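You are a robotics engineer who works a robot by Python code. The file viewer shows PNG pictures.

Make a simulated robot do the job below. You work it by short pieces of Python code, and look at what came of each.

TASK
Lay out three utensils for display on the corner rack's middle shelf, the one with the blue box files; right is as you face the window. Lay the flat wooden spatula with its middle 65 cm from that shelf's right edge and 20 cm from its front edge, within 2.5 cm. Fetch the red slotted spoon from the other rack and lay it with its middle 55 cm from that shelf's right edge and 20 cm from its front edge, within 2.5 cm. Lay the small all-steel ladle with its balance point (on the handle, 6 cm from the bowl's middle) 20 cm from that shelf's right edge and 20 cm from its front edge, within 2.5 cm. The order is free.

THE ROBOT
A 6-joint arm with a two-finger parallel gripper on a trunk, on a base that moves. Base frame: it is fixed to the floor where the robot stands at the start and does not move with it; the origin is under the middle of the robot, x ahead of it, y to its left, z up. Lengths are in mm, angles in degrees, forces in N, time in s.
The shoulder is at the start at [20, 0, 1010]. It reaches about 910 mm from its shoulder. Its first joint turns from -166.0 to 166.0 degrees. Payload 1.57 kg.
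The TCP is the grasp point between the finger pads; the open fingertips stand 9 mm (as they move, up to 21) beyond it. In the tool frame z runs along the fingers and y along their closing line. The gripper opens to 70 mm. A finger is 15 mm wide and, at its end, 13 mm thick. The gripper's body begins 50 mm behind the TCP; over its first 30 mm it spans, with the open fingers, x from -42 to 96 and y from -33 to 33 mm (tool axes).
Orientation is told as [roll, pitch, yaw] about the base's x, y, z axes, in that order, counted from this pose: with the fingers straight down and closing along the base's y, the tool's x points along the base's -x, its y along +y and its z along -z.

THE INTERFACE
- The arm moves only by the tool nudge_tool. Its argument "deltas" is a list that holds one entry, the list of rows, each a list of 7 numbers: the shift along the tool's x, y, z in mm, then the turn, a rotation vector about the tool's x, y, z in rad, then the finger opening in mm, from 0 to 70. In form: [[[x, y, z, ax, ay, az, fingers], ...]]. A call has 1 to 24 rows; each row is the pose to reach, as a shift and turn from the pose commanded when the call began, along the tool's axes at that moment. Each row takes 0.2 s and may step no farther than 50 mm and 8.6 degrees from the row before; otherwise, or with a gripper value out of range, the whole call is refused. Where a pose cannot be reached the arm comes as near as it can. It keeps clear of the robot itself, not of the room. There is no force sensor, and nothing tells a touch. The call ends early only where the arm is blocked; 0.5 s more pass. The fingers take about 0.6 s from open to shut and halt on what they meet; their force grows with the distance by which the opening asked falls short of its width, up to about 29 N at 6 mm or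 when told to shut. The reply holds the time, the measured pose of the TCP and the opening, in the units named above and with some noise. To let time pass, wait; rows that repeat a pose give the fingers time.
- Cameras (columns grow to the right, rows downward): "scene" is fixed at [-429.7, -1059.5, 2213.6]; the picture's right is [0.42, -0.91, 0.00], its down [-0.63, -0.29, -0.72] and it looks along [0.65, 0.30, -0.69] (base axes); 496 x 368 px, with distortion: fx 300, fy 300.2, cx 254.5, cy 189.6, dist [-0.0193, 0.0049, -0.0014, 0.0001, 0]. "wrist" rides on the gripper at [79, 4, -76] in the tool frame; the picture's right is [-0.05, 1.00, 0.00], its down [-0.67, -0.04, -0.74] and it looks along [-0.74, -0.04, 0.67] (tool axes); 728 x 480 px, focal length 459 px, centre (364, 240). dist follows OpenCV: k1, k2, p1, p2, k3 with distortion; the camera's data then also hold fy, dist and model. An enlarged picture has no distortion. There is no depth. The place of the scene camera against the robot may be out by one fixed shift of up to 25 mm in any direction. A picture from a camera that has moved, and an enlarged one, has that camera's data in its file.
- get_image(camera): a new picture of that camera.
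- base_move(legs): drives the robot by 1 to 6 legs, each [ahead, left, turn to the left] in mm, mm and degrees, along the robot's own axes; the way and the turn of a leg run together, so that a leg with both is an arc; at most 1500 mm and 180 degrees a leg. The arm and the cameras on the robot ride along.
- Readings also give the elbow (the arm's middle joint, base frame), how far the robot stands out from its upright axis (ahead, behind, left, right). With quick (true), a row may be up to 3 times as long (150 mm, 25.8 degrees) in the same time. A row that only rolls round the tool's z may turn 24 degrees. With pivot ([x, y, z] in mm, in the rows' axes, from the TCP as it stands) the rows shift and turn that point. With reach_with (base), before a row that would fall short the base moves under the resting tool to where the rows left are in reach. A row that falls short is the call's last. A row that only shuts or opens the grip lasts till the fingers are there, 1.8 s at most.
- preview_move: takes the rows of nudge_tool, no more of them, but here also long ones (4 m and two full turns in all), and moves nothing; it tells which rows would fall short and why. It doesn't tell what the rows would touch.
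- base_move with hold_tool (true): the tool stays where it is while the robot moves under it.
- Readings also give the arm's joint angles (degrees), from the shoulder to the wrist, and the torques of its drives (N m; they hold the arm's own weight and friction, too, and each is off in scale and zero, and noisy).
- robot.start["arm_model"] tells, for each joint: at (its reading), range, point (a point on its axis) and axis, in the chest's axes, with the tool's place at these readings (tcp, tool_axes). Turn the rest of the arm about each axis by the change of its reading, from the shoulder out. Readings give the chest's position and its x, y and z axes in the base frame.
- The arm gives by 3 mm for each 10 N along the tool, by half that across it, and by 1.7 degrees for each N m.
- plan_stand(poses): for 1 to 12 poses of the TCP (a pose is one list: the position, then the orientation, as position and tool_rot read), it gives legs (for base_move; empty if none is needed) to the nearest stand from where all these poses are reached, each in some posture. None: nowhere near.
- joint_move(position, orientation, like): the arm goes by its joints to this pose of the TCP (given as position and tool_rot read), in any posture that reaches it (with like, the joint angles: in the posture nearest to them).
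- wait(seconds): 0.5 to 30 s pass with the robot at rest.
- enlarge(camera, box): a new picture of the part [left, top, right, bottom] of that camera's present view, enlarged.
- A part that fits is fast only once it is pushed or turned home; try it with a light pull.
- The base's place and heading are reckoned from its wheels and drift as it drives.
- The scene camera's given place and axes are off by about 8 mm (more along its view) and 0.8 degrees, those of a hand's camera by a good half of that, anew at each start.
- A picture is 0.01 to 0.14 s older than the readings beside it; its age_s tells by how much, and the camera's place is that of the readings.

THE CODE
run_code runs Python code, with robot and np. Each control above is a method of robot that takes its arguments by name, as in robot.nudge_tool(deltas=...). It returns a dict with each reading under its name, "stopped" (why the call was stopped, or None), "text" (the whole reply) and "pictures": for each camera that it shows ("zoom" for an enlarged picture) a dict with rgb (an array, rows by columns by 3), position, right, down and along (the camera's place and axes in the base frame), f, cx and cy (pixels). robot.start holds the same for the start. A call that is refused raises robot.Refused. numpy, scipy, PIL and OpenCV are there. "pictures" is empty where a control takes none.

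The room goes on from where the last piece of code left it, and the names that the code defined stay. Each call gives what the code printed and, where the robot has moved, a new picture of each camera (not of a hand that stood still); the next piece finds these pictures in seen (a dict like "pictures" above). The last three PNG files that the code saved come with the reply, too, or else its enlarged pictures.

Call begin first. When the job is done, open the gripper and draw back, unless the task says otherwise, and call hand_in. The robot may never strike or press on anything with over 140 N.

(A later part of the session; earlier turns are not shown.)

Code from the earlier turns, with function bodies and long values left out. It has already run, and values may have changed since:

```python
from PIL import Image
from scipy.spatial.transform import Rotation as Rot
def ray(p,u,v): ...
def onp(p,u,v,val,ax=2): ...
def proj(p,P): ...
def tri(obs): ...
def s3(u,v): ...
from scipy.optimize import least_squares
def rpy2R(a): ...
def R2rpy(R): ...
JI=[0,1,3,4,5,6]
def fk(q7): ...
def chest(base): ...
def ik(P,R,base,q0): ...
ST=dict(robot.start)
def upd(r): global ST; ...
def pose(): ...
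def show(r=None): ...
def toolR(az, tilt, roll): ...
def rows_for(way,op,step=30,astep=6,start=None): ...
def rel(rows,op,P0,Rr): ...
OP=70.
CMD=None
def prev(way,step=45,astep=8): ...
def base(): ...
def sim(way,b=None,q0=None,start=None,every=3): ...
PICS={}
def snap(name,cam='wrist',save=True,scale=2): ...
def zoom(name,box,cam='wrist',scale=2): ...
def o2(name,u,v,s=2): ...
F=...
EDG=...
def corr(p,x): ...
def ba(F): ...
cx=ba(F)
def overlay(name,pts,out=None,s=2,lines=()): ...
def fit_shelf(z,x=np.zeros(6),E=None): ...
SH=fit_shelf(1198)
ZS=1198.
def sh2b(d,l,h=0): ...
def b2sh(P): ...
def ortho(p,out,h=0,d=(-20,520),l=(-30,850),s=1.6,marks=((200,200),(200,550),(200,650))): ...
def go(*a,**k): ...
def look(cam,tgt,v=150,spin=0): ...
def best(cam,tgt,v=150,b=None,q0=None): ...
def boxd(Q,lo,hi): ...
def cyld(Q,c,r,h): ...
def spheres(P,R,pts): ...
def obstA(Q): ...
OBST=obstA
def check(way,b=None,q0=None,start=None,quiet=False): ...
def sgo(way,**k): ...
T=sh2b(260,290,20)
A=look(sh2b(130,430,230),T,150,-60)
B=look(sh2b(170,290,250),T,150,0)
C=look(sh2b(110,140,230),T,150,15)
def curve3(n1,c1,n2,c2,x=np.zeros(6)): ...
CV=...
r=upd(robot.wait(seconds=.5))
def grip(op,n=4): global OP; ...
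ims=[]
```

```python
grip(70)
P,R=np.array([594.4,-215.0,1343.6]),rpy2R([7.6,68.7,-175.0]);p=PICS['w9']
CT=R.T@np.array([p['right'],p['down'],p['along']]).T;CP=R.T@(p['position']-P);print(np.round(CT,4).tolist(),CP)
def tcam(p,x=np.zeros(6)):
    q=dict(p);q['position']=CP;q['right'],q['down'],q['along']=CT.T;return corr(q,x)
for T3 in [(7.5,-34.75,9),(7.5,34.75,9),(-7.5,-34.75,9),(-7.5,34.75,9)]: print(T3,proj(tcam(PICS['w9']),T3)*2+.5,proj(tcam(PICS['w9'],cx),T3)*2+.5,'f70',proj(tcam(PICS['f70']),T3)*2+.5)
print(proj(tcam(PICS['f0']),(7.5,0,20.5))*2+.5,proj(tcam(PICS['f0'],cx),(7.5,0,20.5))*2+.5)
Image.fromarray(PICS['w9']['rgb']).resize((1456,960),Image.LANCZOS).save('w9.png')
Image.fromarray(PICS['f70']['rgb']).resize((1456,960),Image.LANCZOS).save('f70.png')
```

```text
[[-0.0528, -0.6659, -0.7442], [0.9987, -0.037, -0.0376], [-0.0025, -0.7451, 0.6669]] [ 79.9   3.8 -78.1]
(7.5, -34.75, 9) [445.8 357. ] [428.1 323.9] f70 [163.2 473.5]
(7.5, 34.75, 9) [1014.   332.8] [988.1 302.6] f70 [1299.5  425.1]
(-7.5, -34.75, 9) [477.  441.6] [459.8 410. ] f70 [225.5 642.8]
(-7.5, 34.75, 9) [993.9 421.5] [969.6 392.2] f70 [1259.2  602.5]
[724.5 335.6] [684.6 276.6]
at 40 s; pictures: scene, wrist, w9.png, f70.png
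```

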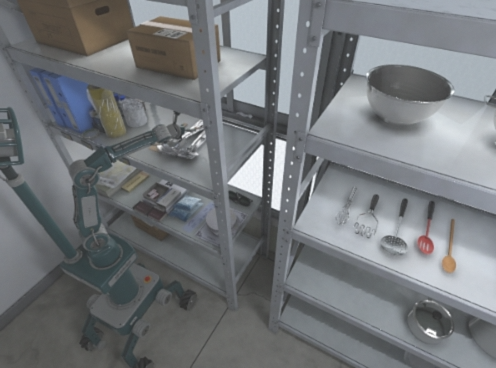

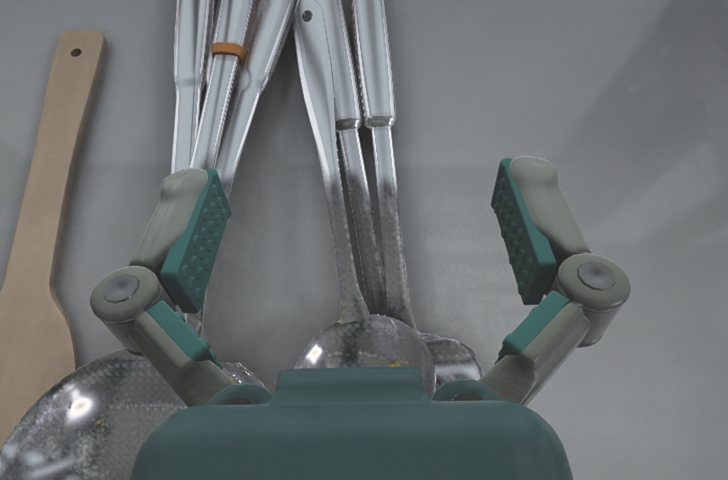

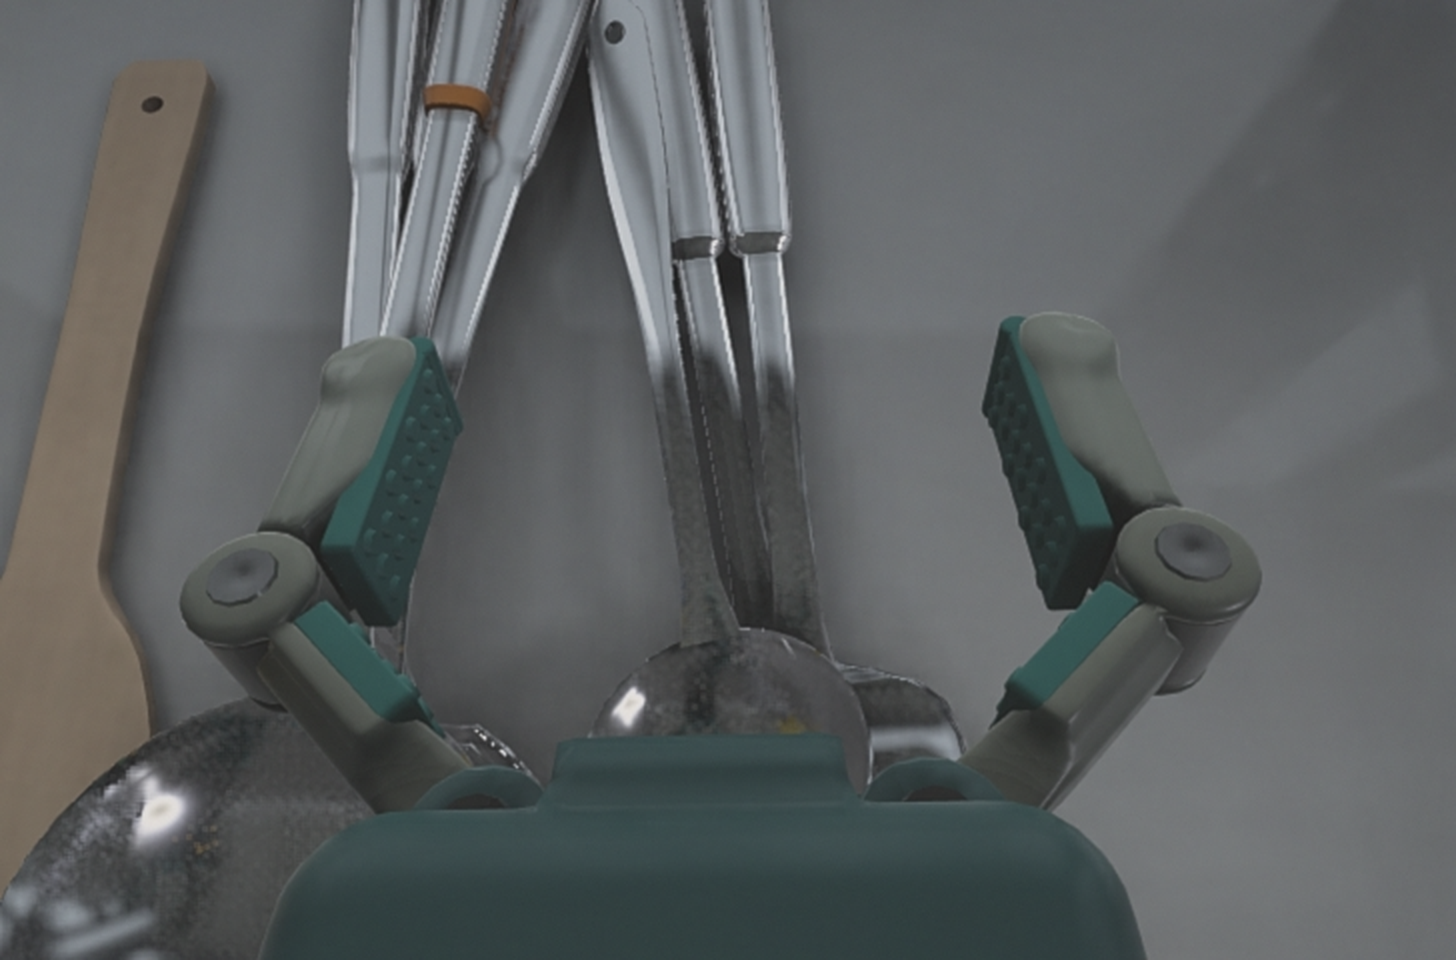

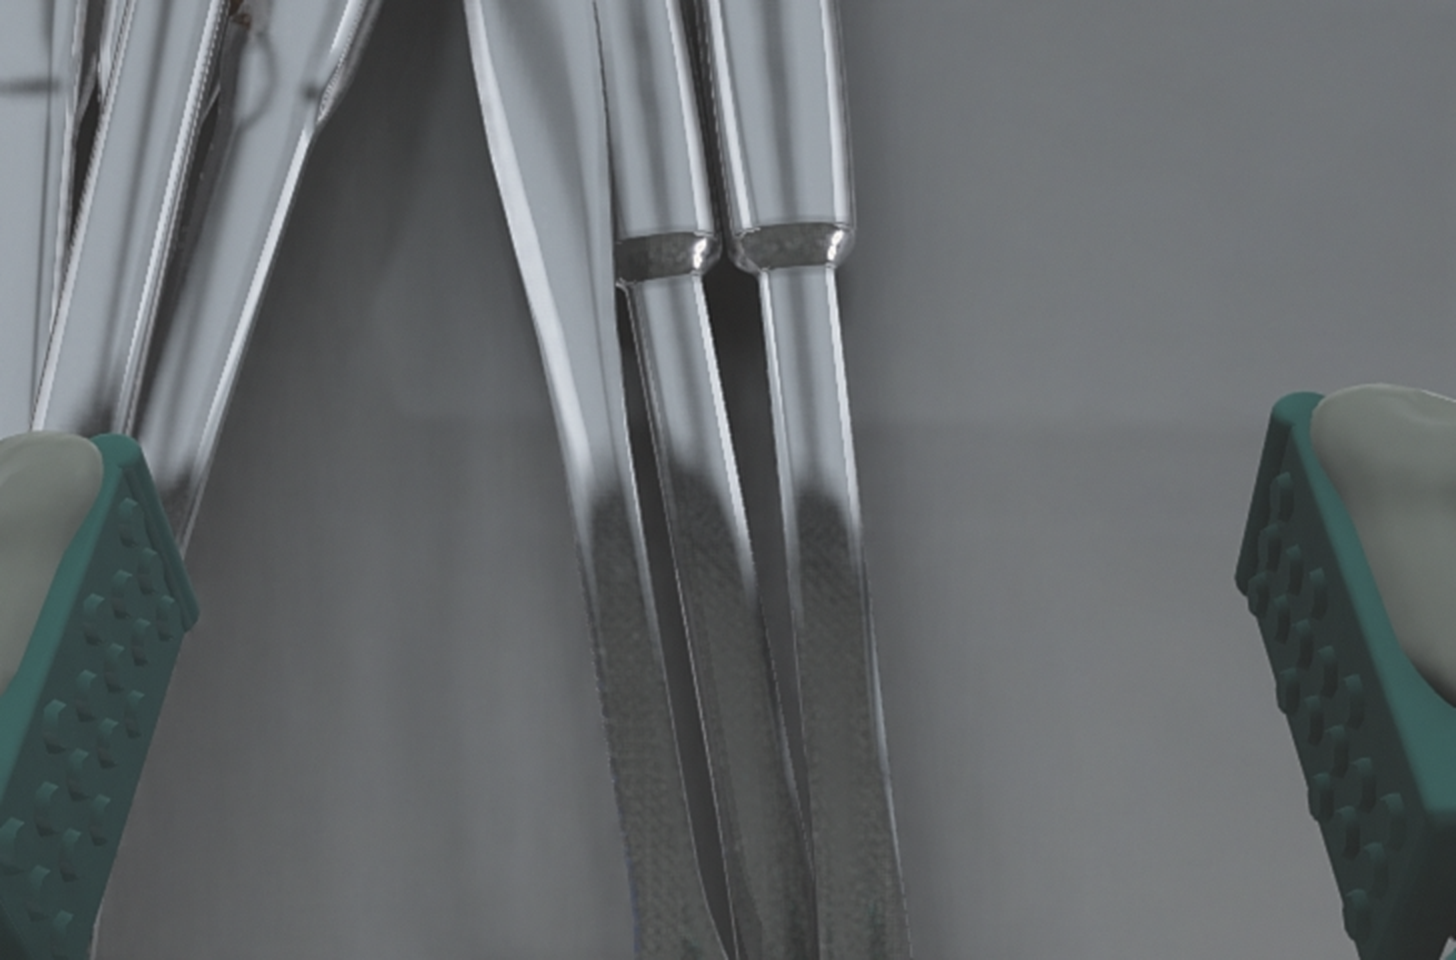

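```python
F['sp_hole']+=[('w8',520,23),('w9',151,104)]
F['lad_hole']+=[('w8',833,40),('w9',614,32)]
F['t1']+=[('w8',885,10)];F['t2']+=[('w8',958,20)]
F['band']+=[('w8',672,44),('w9',457,97)]
F['col2']+=[('w6',751,170),('w7',764,125),('w8',832,206),('w9',761,242)]
F['col1']+=[('w7',693,131),('w8',779,196),('w9',695,248)]
F['lad_neckL']+=[('w6',685,513),('w7',681,560),('w8',555,434),('w9',681,646)]
F['lad_neckR']=[('w2',207,345),('w3',750,534),('w6',736,513),('w7',740,555),('w8',591,440),('w9',739,638)]
F['rr']+=[('w6',1149,97)]
EDG['right']+=[('w6',1153,130),('w6',1168,400),('w6',1206,885)]
CPn=np.array([79.3,4,-76.5])
FING=[('f70',(7.5,-34.75,9),140,445),('f70',(7.5,34.75,9),1272,402),('f70',(-7.5,-34.75,9),200,617),('f70',(-7.5,34.75,9),1235,582),('f0',(7.5,0,20.5),702,308)]
def tcam(p,x=np.zeros(6)):
    q=dict(p);q['position']=CPn;q['right'],q['down'],q['along']=CT.T;return corr(q,x)
def ba2(F,E):
    keys=list(F);P0=np.array([tri([o2(*x) for x in F[k]])[0] for k in keys])
    views=sorted({o[0] for k in keys for o in F[k]}|{o[0] for k in E for o in E[k]});nv=len(views);nk=len(keys)
    def un(x): return x[:6],x[6:10],x[10:10+3*nk].reshape(-1,3),x[10+3*nk:].reshape(-1,6)
    def f(x):
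        c,sh,Ps,V=un(x);res=[c[:3]/3.,c[3:6]/0.3,V[:,:3].ravel()/.7,V[:,3:].ravel()/.1]
        cams={n:corr(corr(PICS[n],V[i]),c) for i,n in enumerate(views)}
        for i,k in enumerate(keys):
            for ob in F[k]:
                _,u,v=o2(*ob);res.append((proj(cams[ob[0]],Ps[i])-[u,v])/(0.6 if 'hole' in k else 1.5))
        a=np.radians(sh[2]);d=np.array([np.cos(a),np.sin(a)]);l=np.array([-d[1],d[0]])
        for n,ax in (('front',d),('right',l)):
            res.append([(onp(cams[o[0]],*o2(*o)[1:],sh[3])[:2]-sh[:2])@ax/1.5 for o in E[n]])
        for n,T3,u,v in FING: res.append((proj(tcam(PICS[n],c),T3)*2+.5-[u,v])/20)
        return np.concatenate(res)
    s=least_squares(f,np.r_[np.zeros(6),SH,ZS,P0.ravel(),np.zeros(6*nv)],loss='soft_l1')
    c,sh,Ps,V=un(s.x);cov=np.linalg.inv(s.jac.T@s.jac);sd=np.sqrt(np.diag(cov))
    print('cam',np.round(c,2).tolist(),np.round(sd[:6],2).tolist(),'shelf',np.round(sh,2).tolist(),sd[6:10],'rms',np.sqrt(np.mean(s.fun**2)))
    return c,sh,dict(zip(keys,Ps)),dict(zip(views,V))
cx,sh,FP,VV=ba2(F,EDG)
SH=sh[:3];ZS=sh[3]
for k,P in FP.items(): print(k,P,b2sh(P))
for k,v in VV.items(): print(k,np.round(v,2).tolist())
for k,(a,b,c) in CV.items():
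    print(k);o=curve3('w7z',a,'w8z',b,cx)
    if c: o=np.c_[o,curve3('w7z',a,'w6z',c,cx)]
    print(o)
```

```text
cam [0.75, 2.11, -2.72, -0.31, 0.28, -0.39] [0.67, 0.69, 1.24, 0.17, 0.16, 0.14] shelf [379.57, -489.06, -3.36, 1200.48] [1.4 2.1 0.2 2.2] rms 0.43062822256162536
sp_hole [ 776.8  -36.6 1208.6] [370.  474.9   8.1]
lad_hole [ 794.1 -188.4 1214.7] [396.2 324.4  14.2]
t1 [ 819.3 -198.7 1213.5] [422.  315.7  13.1]
t2 [ 819.9 -229.  1213.6] [424.3 285.4  13.1]
band [ 754.  -142.9 1231. ] [353.5 367.5  30.5]
sp_fl [ 505.3    1.6 1207.2] [ 96.7 497.2   6.7]
sp_fl2 [ 500.    -3.7 1206.1] [ 91.7 491.6   5.6]
rr [ 880.  -521.9 1197.8] [501.5  -3.4  -2.7]
col2 [ 711.  -231.4 1212.8] [315.7 276.6  12.3]
col1 [ 708.3 -212.1 1215. ] [311.9 295.7  14.5]
lad_neckL [ 589.5 -203.7 1220.6] [192.8 297.2  20.1]
lad_neckR [ 590.1 -218.1 1224.9] [194.3 282.9  24.4]
w1 [-0.16, 0.15, -0.01, -0.02, -0.02, -0.02]
w2 [0.08, -0.13, -0.12, 0.03, 0.01, -0.03]
w3 [0.07, 0.11, 0.09, 0.01, -0.02, -0.01]
w4 [-0.3, 0.41, -0.04, -0.09, -0.02, -0.01]
w5 [0.3, -0.07, -0.12, 0.02, 0.06, 0.02]
w6 [0.32, 0.19, 0.09, -0.03, 0.02, 0.03]
w7 [-0.05, -0.57, -0.14, 0.05, -0.0, -0.01]
w8 [0.14, 0.31, -0.27, 0.0, 0.05, 0.02]
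w9 [-0.82, -0.07, 0.37, -0.02, -0.05, -0.03]
ladL
[[336.  323.2  18.    0.  338.7 323.8  14.    0.1]
 [305.6 316.4  18.5   0.1 305.7 316.4  18.2   0.1]
 [275.2 308.6  22.4   0.1 276.5 309.   19.2   0. ]
 [247.5 303.5  23.6   0.  248.5 303.7  21.1   0.1]
 [221.7 299.1  23.6   0.  222.1 299.2  21.7   0. ]
 [203.1 296.7  22.6   0.  203.5 296.8  19.9   0. ]]
ladR
[[334.1 304.2  20.8   0.1 335.5 304.4  18.7   0. ]
 [303.1 302.1  22.9   0.  304.3 302.2  20.7   0.1]
 [274.  298.8  24.9   0.1 275.3 298.9  21.8   0. ]
 [246.4 294.3  27.1   0.  248.2 294.5  22.    0.1]
 [221.  290.1  26.8   0.  221.8 290.2  23.1   0. ]
 [202.6 285.4  26.2   0.  203.1 285.4  23.2   0. ]]
t1L
[[307.5 300.8  11.6   0. ]
 [268.7 294.4  11.6   0.1]
 [235.6 288.8  10.2   0. ]
 [205.2 283.8   8.7   0. ]]
t1R
[[308.5 289.7  12.5   0.  311.2 289.8   7.9   0. ]
 [267.4 283.   11.2   0.  267.8 282.9  10.3   0. ]
 [233.8 275.2  19.    3.3 233.3 276.2   8.6   0. ]]
t2L
[[308.2 281.   14.5   0.1 310.8 281.   10.1   0. ]
 [266.9 277.7  15.9   0.1 268.6 277.6  11.8   0. ]
 [234.3 275.4  15.4   0.  235.2 275.3  12.2   0. ]
 [206.5 272.8  12.6   2.  204.9 273.5  10.4   0. ]]
t2R
[[309.3 270.   13.8   0.1 311.1 269.8  11.    0. ]
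 [267.7 266.7  14.2   0.  268.3 266.6  12.7   0. ]
 [234.7 264.7  13.8   0.1 234.7 264.7  14.    0. ]
 [204.8 261.4  11.8   0.  205.  261.2  10.2   0. ]]
at 40 s; pictures: none, as the robot has not moved
```

```python
def oc(n,u,v,s=2):
    p,a,b=o2(n,u,v,s);return corr(p,cx),a,b
def fit_rim(obs,x0):
    rs=[ray(*oc(n,u,v)) for n,pts in obs.items() for u,v in pts]
    def f(x):
        C=sh2b(*x[:3]);Rm=Rot.from_euler('ZYX',[x[3]+SH[2],x[4],x[5]],degrees=True).as_matrix();res=[]
        for o,d in rs:
            t=((C-o)@Rm[:,2])/(d@Rm[:,2]);q=Rm.T@(o+t*d-C)
            res.append((np.hypot(q[0]/x[6],q[1]/x[7])-1)*x[6])
        return np.r_[res,(x[3]-x0[3])*.2]
    s=least_squares(f,x0);print(np.round(s.x,1).tolist(),np.abs(s.fun).max().round(1));return s.x
small=fit_rim({'w3':[(668,600),(690,558),(714,541),(790,526),(835,545),(852,585),(835,632),(790,662),(750,668),(700,652)],
'w6':[(610,600),(630,548),(685,513),(736,513),(790,537),(835,590),(851,650),(830,715),(650,700),(620,660)],
'w7':[(585,700),(610,615),(681,560),(750,546),(820,568),(865,630),(872,690)],'w8':[(455,458),(500,440),(555,434),(605,448),(620,480)],
'w2':[(103,450),(130,395),(168,366),(240,339),(285,350),(298,385)]},[168,284,25,10,0,0,27,32])
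big=fit_rim({'w4':[(641,478),(665,438),(730,415),(783,417),(850,445),(895,495),(900,530),(860,578),(790,591),(710,574),(660,530)],
'w5':[(1298,568),(1370,615),(1420,680),(1432,725),(1400,758),(1340,757),(1270,722),(1230,680)],'w8':[(0,392),(80,345),(200,321),(298,332),(0,505),(100,525),(200,517)],
'w6':[(278,490),(180,540),(120,610),(93,700),(95,790),(120,850),(200,930),(470,512),(560,570),(605,660),(616,720)]},[150,370,45,0,0,0,40,48])
for n,pts in {'w3':[(860,561),(885,580),(930,650),(970,715),(965,735),(850,766)],'w8':[(680,537),(715,570),(722,605),(660,690),(622,735)],'w7':[(880,580),(945,612),(968,680),(980,735)]}.items():
    for h in (5,12): print(n,h,[b2sh(onp(*oc(n,u,v),ZS+h))[:2].round().tolist() for u,v in pts])
print(curve3('w7',[(945,612),(968,680),(980,735)],'w8',[(700,550),(715,570),(722,605),(660,690),(622,735)],cx))
```

```text
[164.2, 287.0, 33.3, 9.6, 20.1, -10.6, 32.4, 33.8] 1.6
[135.0, 376.8, 54.8, 6.0, 17.7, 4.4, 44.5, 46.9] 3.4
w3 5 [[186.0, 235.0], [176.0, 226.0], [145.0, 216.0], [118.0, 207.0], [111.0, 212.0], [105.0, 259.0]]
w3 12 [[182.0, 238.0], [173.0, 229.0], [143.0, 219.0], [116.0, 211.0], [109.0, 215.0], [104.0, 261.0]]
w8 5 [[189.0, 252.0], [185.0, 238.0], [178.0, 230.0], [150.0, 231.0], [136.0, 232.0]]
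w8 12 [[187.0, 249.0], [183.0, 234.0], [176.0, 227.0], [149.0, 228.0], [135.0, 229.0]]
w7 5 [[189.0, 246.0], [181.0, 229.0], [163.0, 224.0], [150.0, 222.0]]
w7 12 [[188.0, 247.0], [180.0, 231.0], [164.0, 226.0], [150.0, 223.0]]
[[180.2 231.3  13.6   0. ]
 [163.6 226.4  14.    0. ]
 [150.8 225.   17.8   0. ]]
at 40 s; pictures: none, as the robot has not moved
```

```python
def graspR(azs,tilt,lean=0):
    az=azs+SH[2];ax=np.array([np.cos(np.radians(az)),np.sin(np.radians(az)),0])
    return Rot.from_rotvec(ax*np.radians(lean)).as_matrix()@toolR(az,tilt,180)
UP=np.array([0,0,1.])
N=sh2b(228,295.7,22.5);RL=graspR(9.7,22,-8);PL=N-RL@[0,0,14.5]
grip(20)
print(check([(PL+UP*80,RL),(PL,RL)]))
prev([(PL+UP*80,RL),(PL,RL)])
sgo([(PL+UP*80,RL),(PL+UP*35,RL)],step=20)
upd(robot.wait(seconds=.5))
def zo(name,box,pts,lines=()):
    zoom(name,box);PICS[name+'c']=corr(PICS[name],cx);overlay(name+'c',pts,name,lines=lines)
LP=[sh2b(*x) for x in [(221.9,299.15,22.6),(248,303.6,22.3),(221.4,290.15,25),(247.3,294.4,24.6),(276,308.8,21),(274.6,298.8,23.3)]]
zo('g1',[184,60,544,300],LP+[N]);print(pose()[0]-CMD[0])
```

```text
bad [ 618.9 -206.  1316.3] [ 19.6  43.2  12.1   2.8  99.5 153.6] 10.6
end q [ 19.6  30.6  47.9   2.8  78.4 152.5] clear {'board': (43, 'knuckle'), 'upper': (44, 'wrist')}
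False
would fall short: row 1 (row 1: the arm is stretched; short by 3.0 mm and 4.0 degrees; another posture of the arm reaches the last pose; with reach_with the robot looks for a place from which the rows are in reach)
bad [ 618.9 -206.  1316.3] [ 19.6  43.2  12.1   2.8  99.5 153.6] 10.6
end q [ 19.6  34.8  34.8   2.8  87.3 152.9] clear {'board': (51, 'elb'), 'upper': (44, 'wrist')}
Traceback (most recent call last):
  File "code21", line 10, in <module>
    sgo([(PL+UP*80,RL),(PL+UP*35,RL)],step=20)
    ~~~^^^^^^^^^^^^^^^^^^^^^^^^^^^^^^^^^^^^^^^
  File "code15", line 29, in sgo
    if not check(way): raise RuntimeError('check failed')
                       ^^^^^^^^^^^^^^^^^^^^^^^^^^^^^^^^^^
RuntimeError: check failed
at 41 s; pictures: scene, wrist
```

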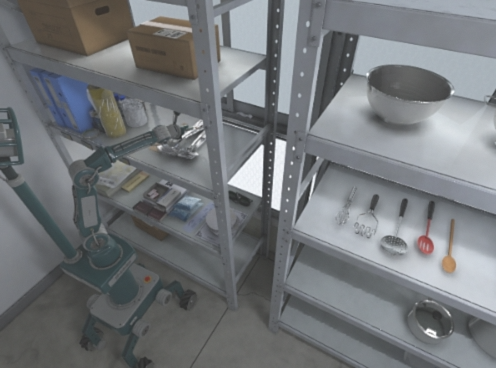

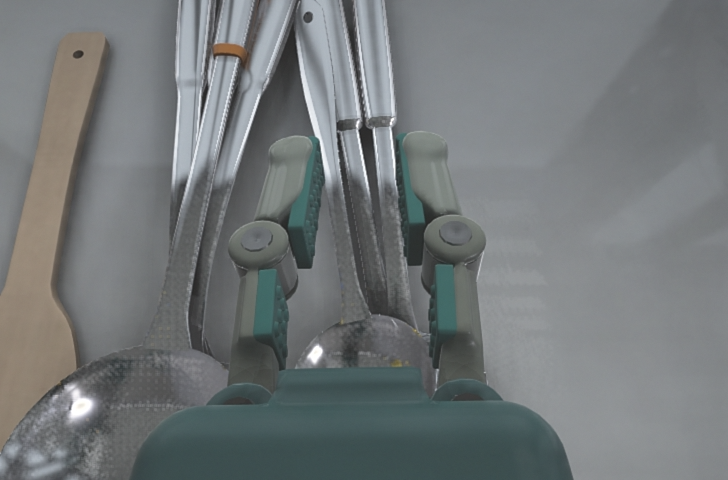

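```python
NT=sh2b(205,195,14);RT=graspR(13,23,0);PT_=NT-RT@[0,0,14.5]
print(check([(PL+UP*55,RL),(PL,RL),(PL+UP*40,RL),(PT_+UP*48,RT),(PT_,RT),(PT_+UP*50,RT)]))
prev([(PL+UP*55,RL),(PL,RL),(PL+UP*40,RL),(PT_+UP*48,RT),(PT_,RT),(PT_+UP*50,RT)])
def zo(name,box,pts,lines=()):
    zoom(name,box);PICS[name+'c']=corr(PICS[name],cx);overlay(name+'c',pts,name,lines=lines)
LP=[sh2b(*x) for x in [(221.9,299.15,22.6),(248,303.6,22.3),(221.4,290.15,25),(247.3,294.4,24.6),(276,308.8,21),(274.6,298.8,23.3)]]
sgo([(PL+UP*55,RL),(PL+UP*30,RL)],step=20)
upd(robot.wait(seconds=.5))
zo('g1',[184,60,544,300],LP+[N]);print(pose()[0]-CMD[0])
```

```text
bad [ 597.3 -282.  1275.9] [ 29.5  46.7  12.1  12.6 100.9 146. ] 4.3
bad [ 590.1 -307.4 1275.8] [ 32.6  47.2  12.1  15.7 100.9 143.7] 10.5
bad [ 590.1 -307.4 1277.8] [ 32.6  47.   12.1  15.7 100.8 143.7] 11.4
end q [ 32.6  47.   12.1  15.7 100.8 143.7] clear {'board': (38, 'knuckle'), 'upper': (69, 'wrist')}
False
would fall short: row 4, 6 (row 4: the arm is stretched; short by 34.0 mm and 3.0 degrees; no clear posture reaches the last pose from here; it does with the base 71.0 mm ahead and -71.0 to the left; it does with the tool turned by [5.0, -30.0, 0.0] degrees about the base axes; with reach_with the robot looks for a place from which the rows are in reach)
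end q [ 19.6  34.   37.1   2.8  85.8 152.8] clear {'board': (66, 'elb'), 'upper': (69, 'wrist')}
{'time': 43.3, 'position': [618.4, -206.2, 1264.5], 'tool_rot': [8.4, 21.8, -170.7], 'opening': 19.8, 'joint angles': [20.0, 32.6, 0.0, 39.3, 3.0, 84.7, 152.6], 'robot x, y, heading': [-1.5, -1.8, 0.0], 'elbow': [233.2, -75.2, 1293.5], 'stopped': None}
[-0.6 -0.2 -1.5]
at 44 s; pictures: scene, wrist, g1.png
```

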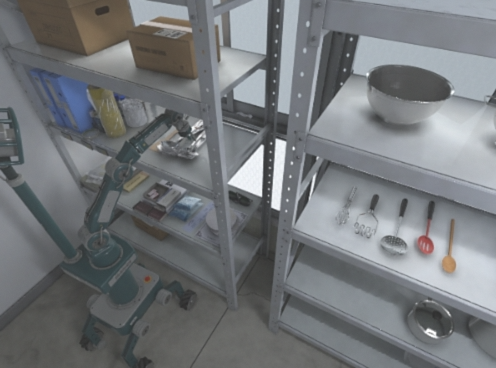

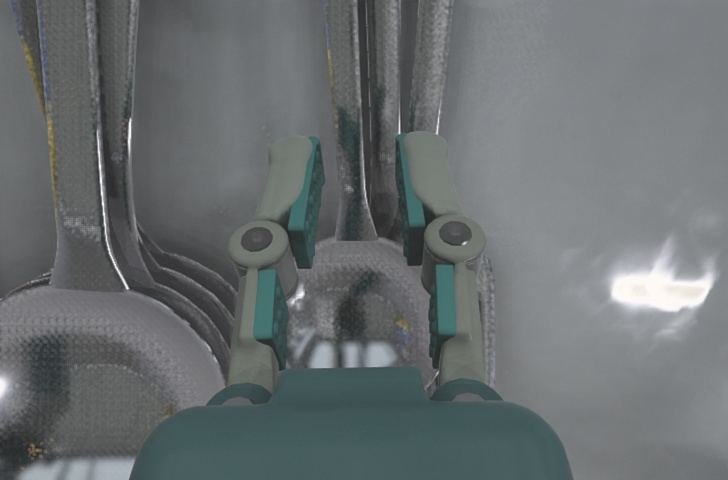

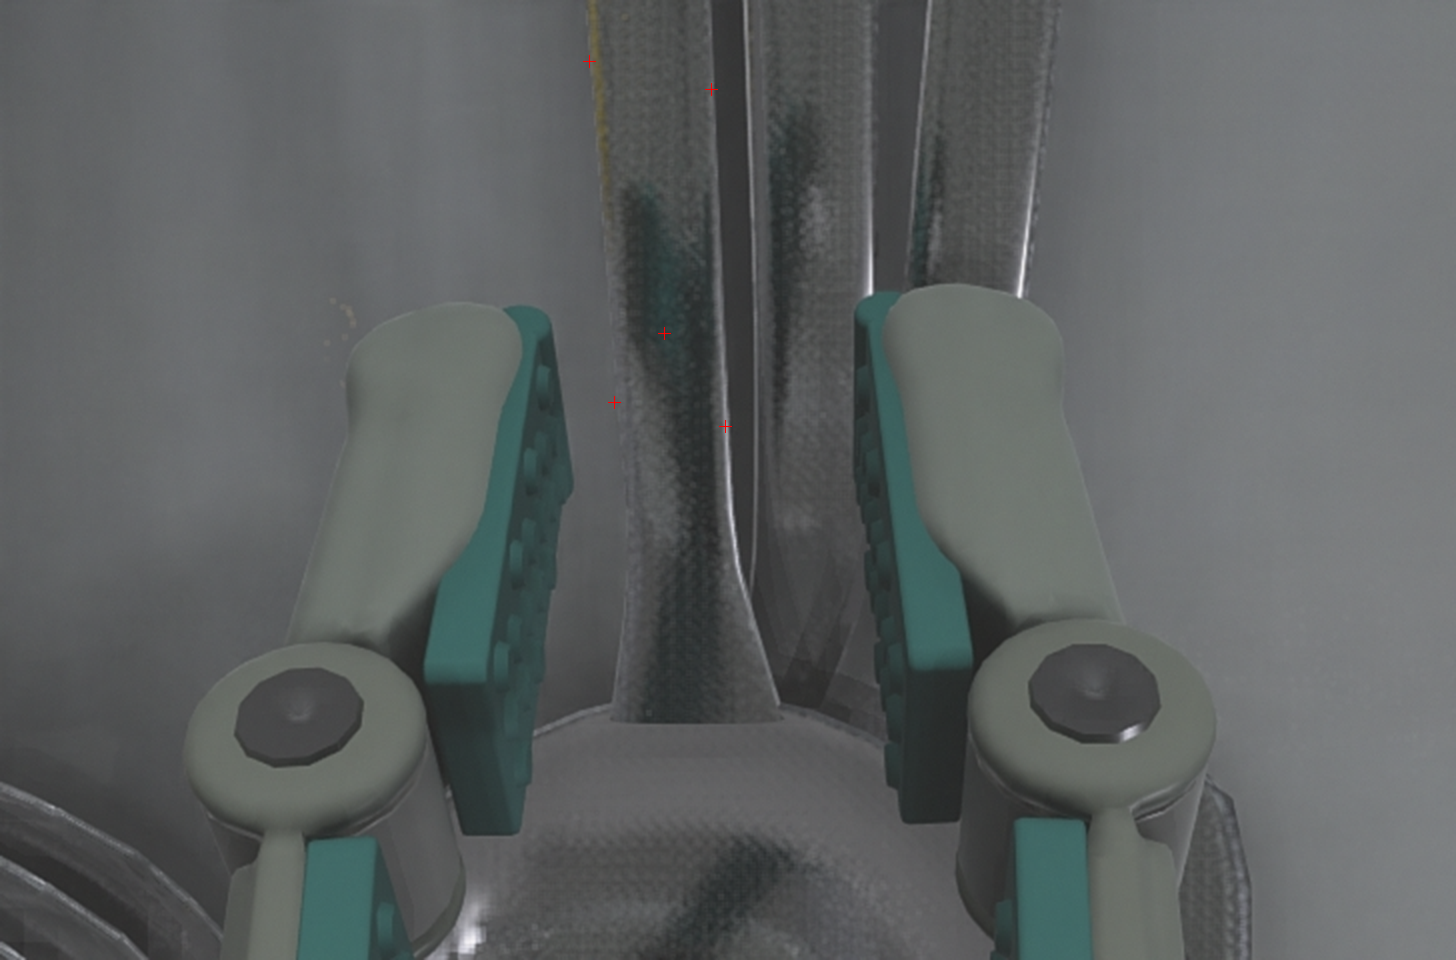

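```python
go([(PL+UP*50,RL)])
r=upd(robot.base_move(legs=[[0,-80,0]],hold_tool=True));print(r['text']);CMD=None
upd(robot.wait(seconds=.5))
print(check([(PL+UP*30,RL),(PL,RL),(PL+UP*45,RL),(PT_+UP*53,RT),(PT_,RT),(PT_+UP*55,RT)]))
sgo([(PL+UP*30,RL)],step=20)
upd(robot.wait(seconds=.5))
zo('g2',[184,60,544,300],LP+[N,FP['lad_neckL'],FP['lad_neckR']]);print(pose()[0]-CMD[0])
overlay('g1c',LP+[N,FP['lad_neckL'],FP['lad_neckR']],'g1')
```

```text
{'time': 44.6, 'position': [618.3, -206.3, 1285.2], 'tool_rot': [8.6, 22.0, -170.6], 'opening': 19.8, 'joint angles': [20.0, 36.6, 0.0, 28.6, 3.0, 91.3, 153.0], 'robot x, y, heading': [-1.5, -1.8, 0.0], 'elbow': [251.5, -83.6, 1277.3], 'stopped': None}
time: 46.7
position: [618.8, -207.3, 1285.0]
tool_rot: [8.5, 22.0, -170.6]
opening: 19.8
joint angles: [11.9, 28.9, 0.0, 41.9, -0.2, 85.7, 160.3]
joint torques: [-0.83, -20.74, -0.92, -8.06, -0.01, -0.57, 0.04]
elbow: [222.3, -123.9, 1308.8]
robot x, y, heading: [-0.6, -78.7, -0.1]
stands out: [682.0, 325.0, 309.0, 309.0]
chest position: [1.7, -81.9, 1009.6]
chest axes: [[1.0, 0.0001, -0.0015], [-0.0001, 1.0, 0.0005], [0.0015, -0.0005, 1.0]]
end q [ 25.8  34.7  32.8  13.1  93.4 147.5] clear {'board': (38, 'knuckle'), 'upper': (77, 'wrist')}
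True
end q [ 11.8  27.7  47.5  -0.3  81.5 160.2] clear {'board': (73, 'knuckle')}
{'time': 48.0, 'position': [618.6, -206.9, 1267.5], 'tool_rot': [8.6, 22.0, -170.6], 'opening': 19.8, 'joint angles': [11.9, 26.7, 0.0, 48.6, -0.2, 81.1, 160.4], 'robot x, y, heading': [-0.5, -78.7, -0.1], 'elbow': [213.7, -118.0, 1317.3], 'stopped': None}
[-0.3 -1.   1.2]
at 49 s; pictures: scene, wrist, g2.png, g1.png
```

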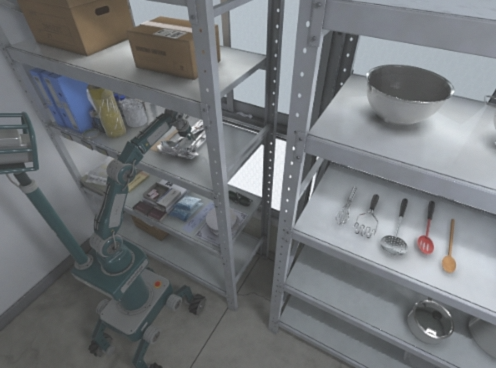

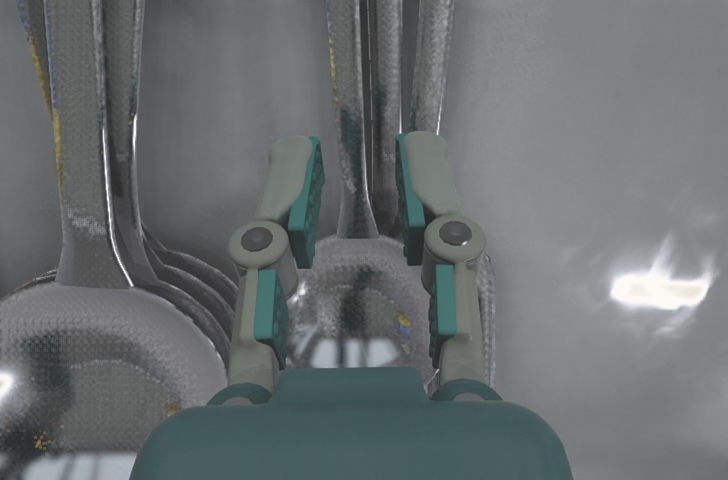

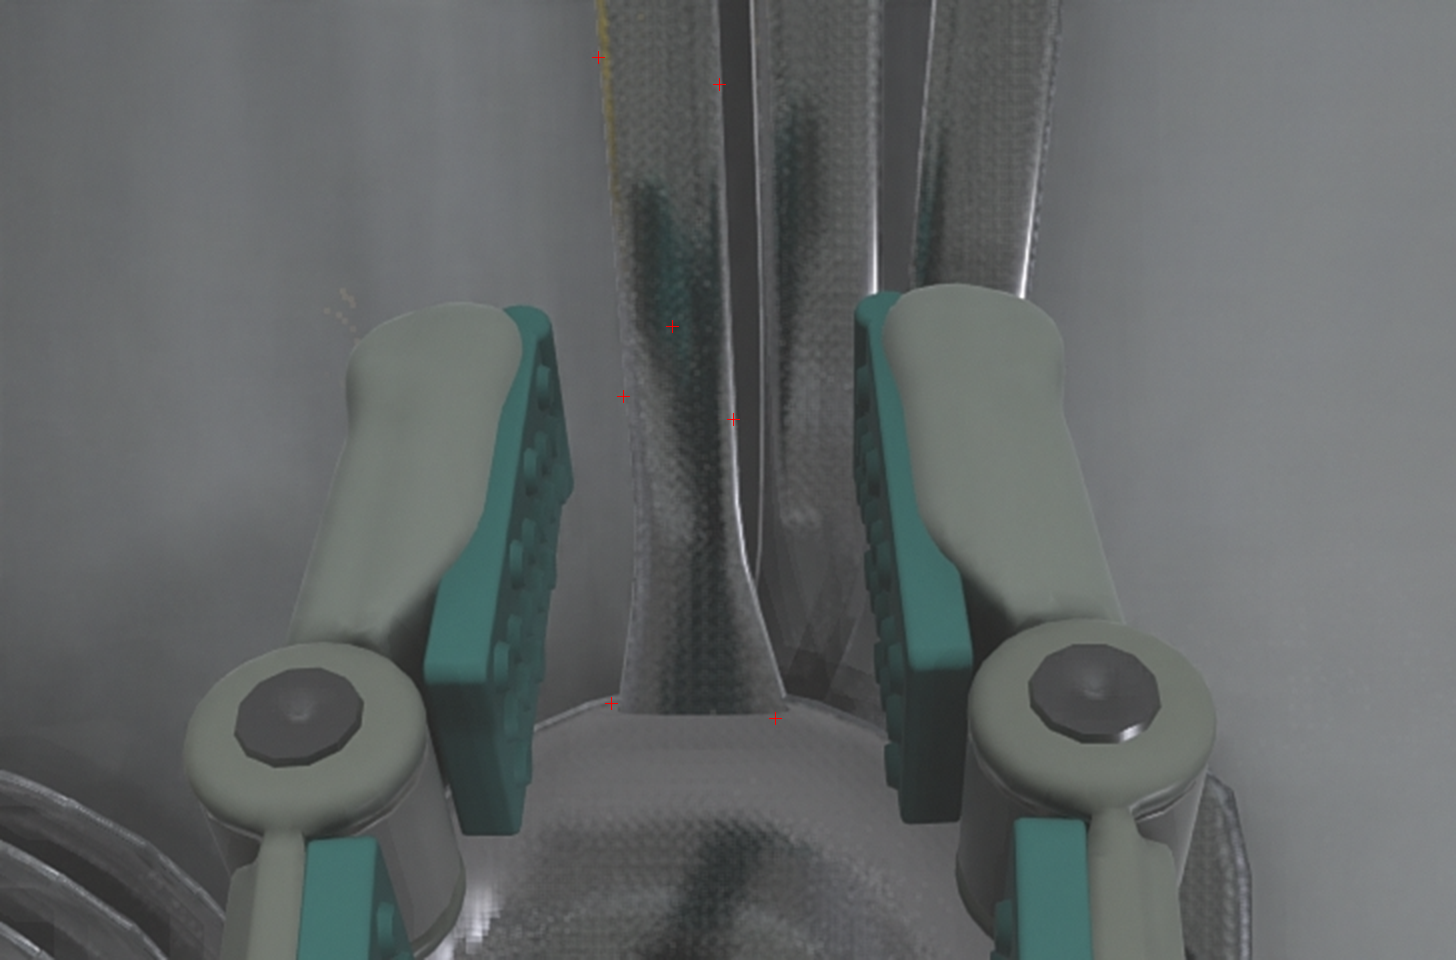

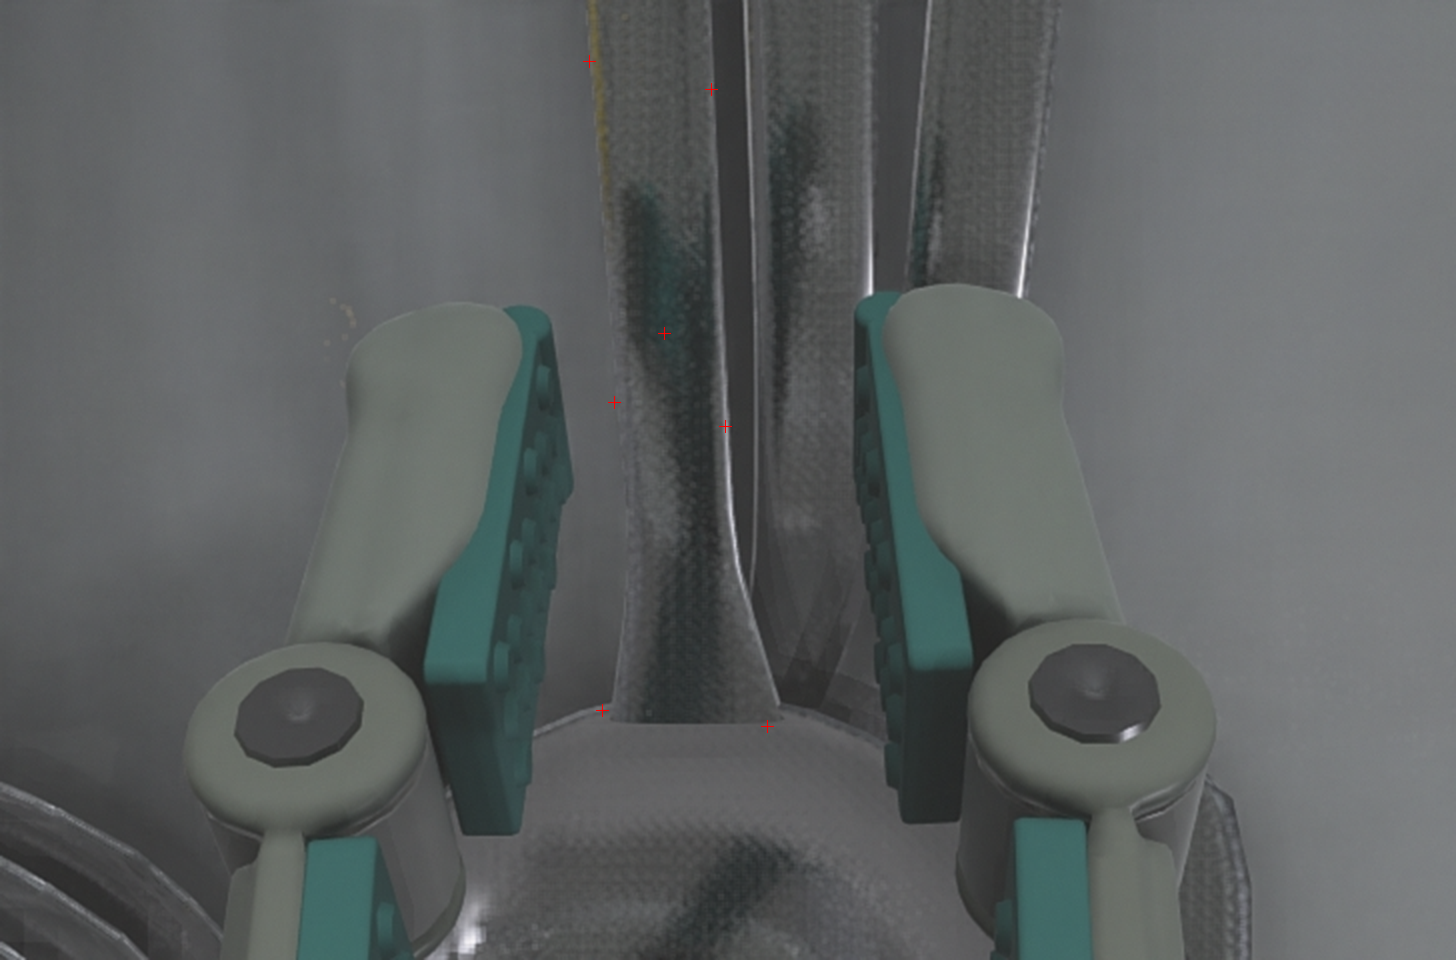

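```python
zoom('sb',[140,105,220,165],'scene')
go([(PL+UP*10,RL)],step=10);go([(PL-UP*.5,RL)],step=4)
upd(robot.wait(seconds=.5));print(pose()[0]-PL,ST['joint torques'])
zo('g3',[184,60,544,300],LP+[N,FP['lad_neckL'],FP['lad_neckR']])
zoom('s3',[160,125,210,162],'scene')
```

```text
{'time': 49.3, 'position': [618.6, -206.2, 1247.0], 'tool_rot': [8.6, 22.0, -170.6], 'opening': 19.8, 'joint angles': [11.9, 25.2, 0.0, 54.3, -0.2, 76.9, 160.4], 'robot x, y, heading': [-0.6, -78.7, -0.1], 'elbow': [207.1, -119.9, 1319.6], 'stopped': None}
{'time': 50.4, 'position': [618.3, -206.4, 1236.3], 'tool_rot': [8.6, 22.0, -170.6], 'opening': 19.8, 'joint angles': [11.9, 24.5, 0.0, 57.2, -0.2, 74.7, 160.4], 'robot x, y, heading': [-0.5, -78.7, -0.1], 'elbow': [201.3, -119.3, 1325.4], 'stopped': None}
[-0.5 -0.4 -0.1] [-0.77, -19.68, -0.56, -8.79, -0.03, -0.71, -0.07]
at 51 s; pictures: scene, wrist, sb.png, g3.png, s3.png
```

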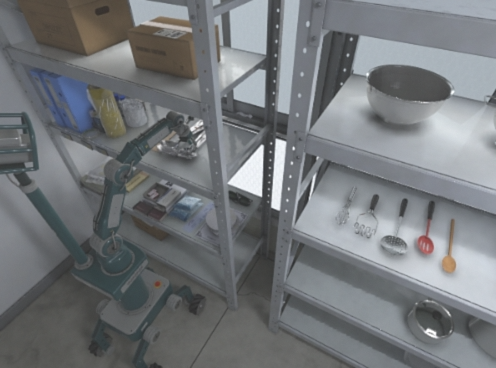

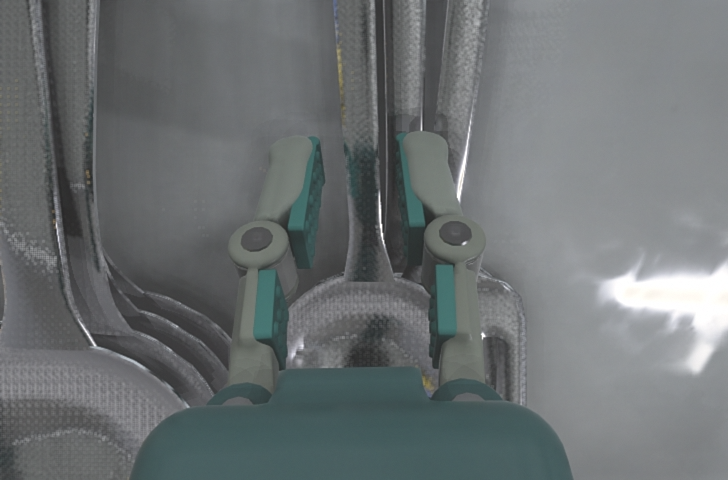

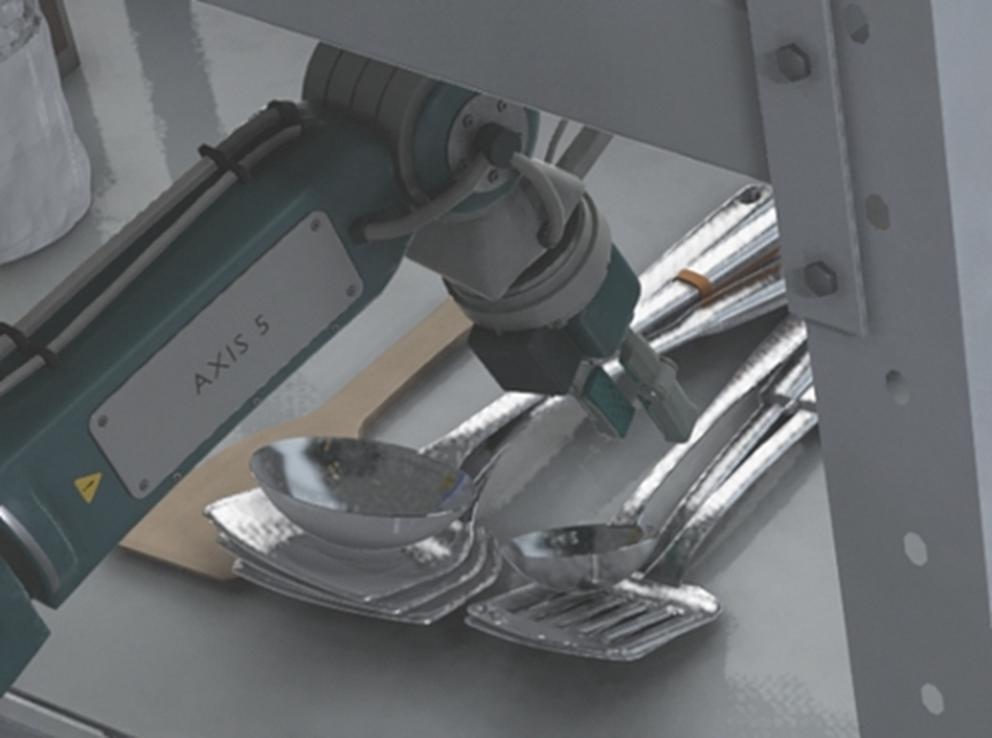

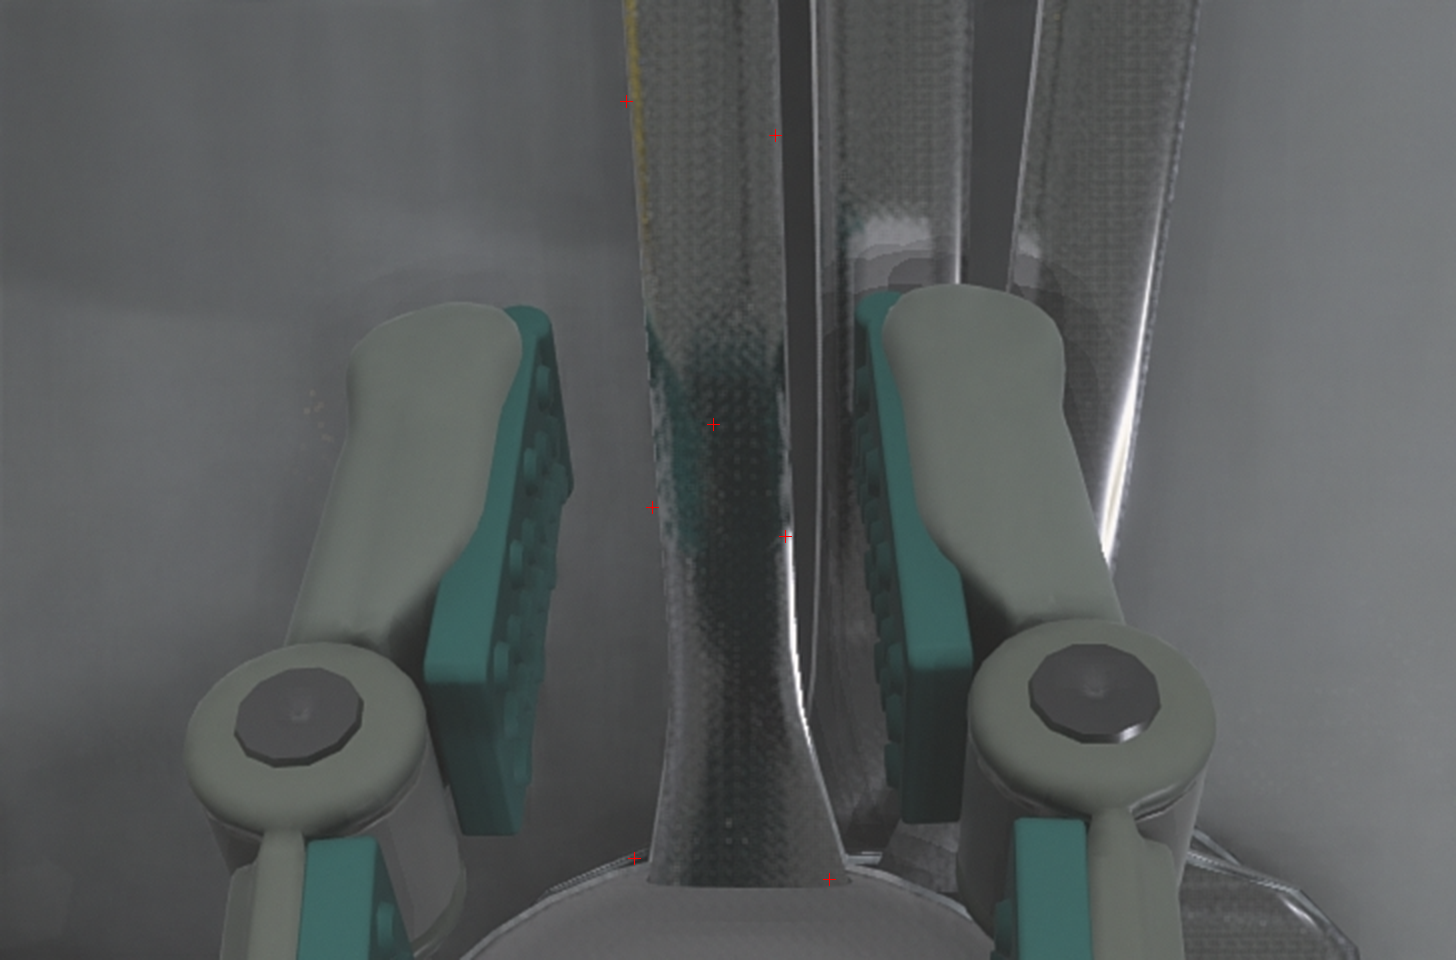

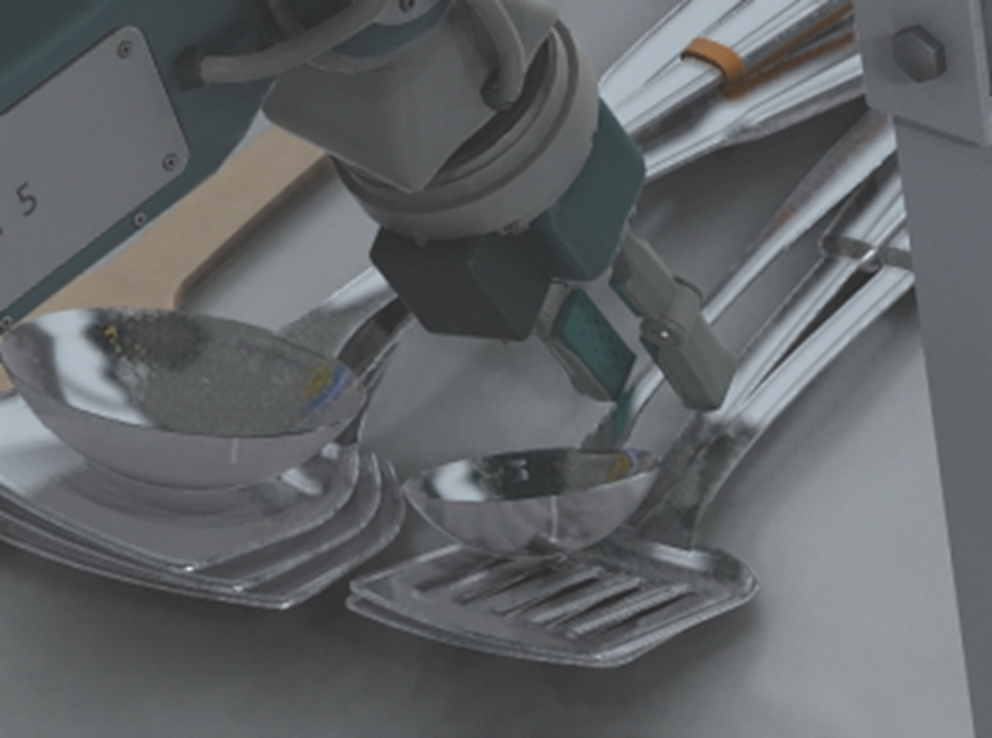

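```python
r=upd(robot.nudge_tool(deltas=[[[0,0,0,0,0,0,float(o)] for o in (16,12,8,4,0,0,0)]]));OP=0.;show()
zo('g4',[184,60,544,300],LP)
go([(PL+UP*12,RL)],step=3)
upd(robot.wait(seconds=.5));show()
zo('g5',[184,60,544,300],[])
zoom('s4',[160,125,210,162],'scene')
```

```text
{'time': 52.7, 'position': [618.8, -206.7, 1236.2], 'tool_rot': [8.6, 21.8, -170.6], 'opening': 9.3, 'joint angles': [11.8, 24.8, 0.0, 56.8, -0.3, 75.1, 160.4], 'robot x, y, heading': [-0.6, -78.7, -0.1], 'elbow': [202.7, -120.8, 1324.3], 'stopped': None}
{'time': 54.0, 'position': [619.0, -206.4, 1248.4], 'tool_rot': [8.6, 21.7, -170.6], 'opening': 9.3, 'joint angles': [11.8, 25.6, 0.0, 53.3, -0.4, 77.7, 160.5], 'robot x, y, heading': [-0.6, -78.7, -0.1], 'elbow': [206.9, -119.2, 1318.5], 'stopped': None}
{'time': 54.5, 'position': [619.1, -206.4, 1248.4], 'tool_rot': [8.6, 21.7, -170.6], 'opening': 9.3, 'joint angles': [11.8, 25.6, 0.0, 53.3, -0.4, 77.7, 160.5], 'robot x, y, heading': [-0.6, -78.7, -0.1], 'elbow': [208.3, -119.4, 1319.9], 'stopped': None}
at 55 s; pictures: scene, wrist, g4.png, g5.png, s4.png
```

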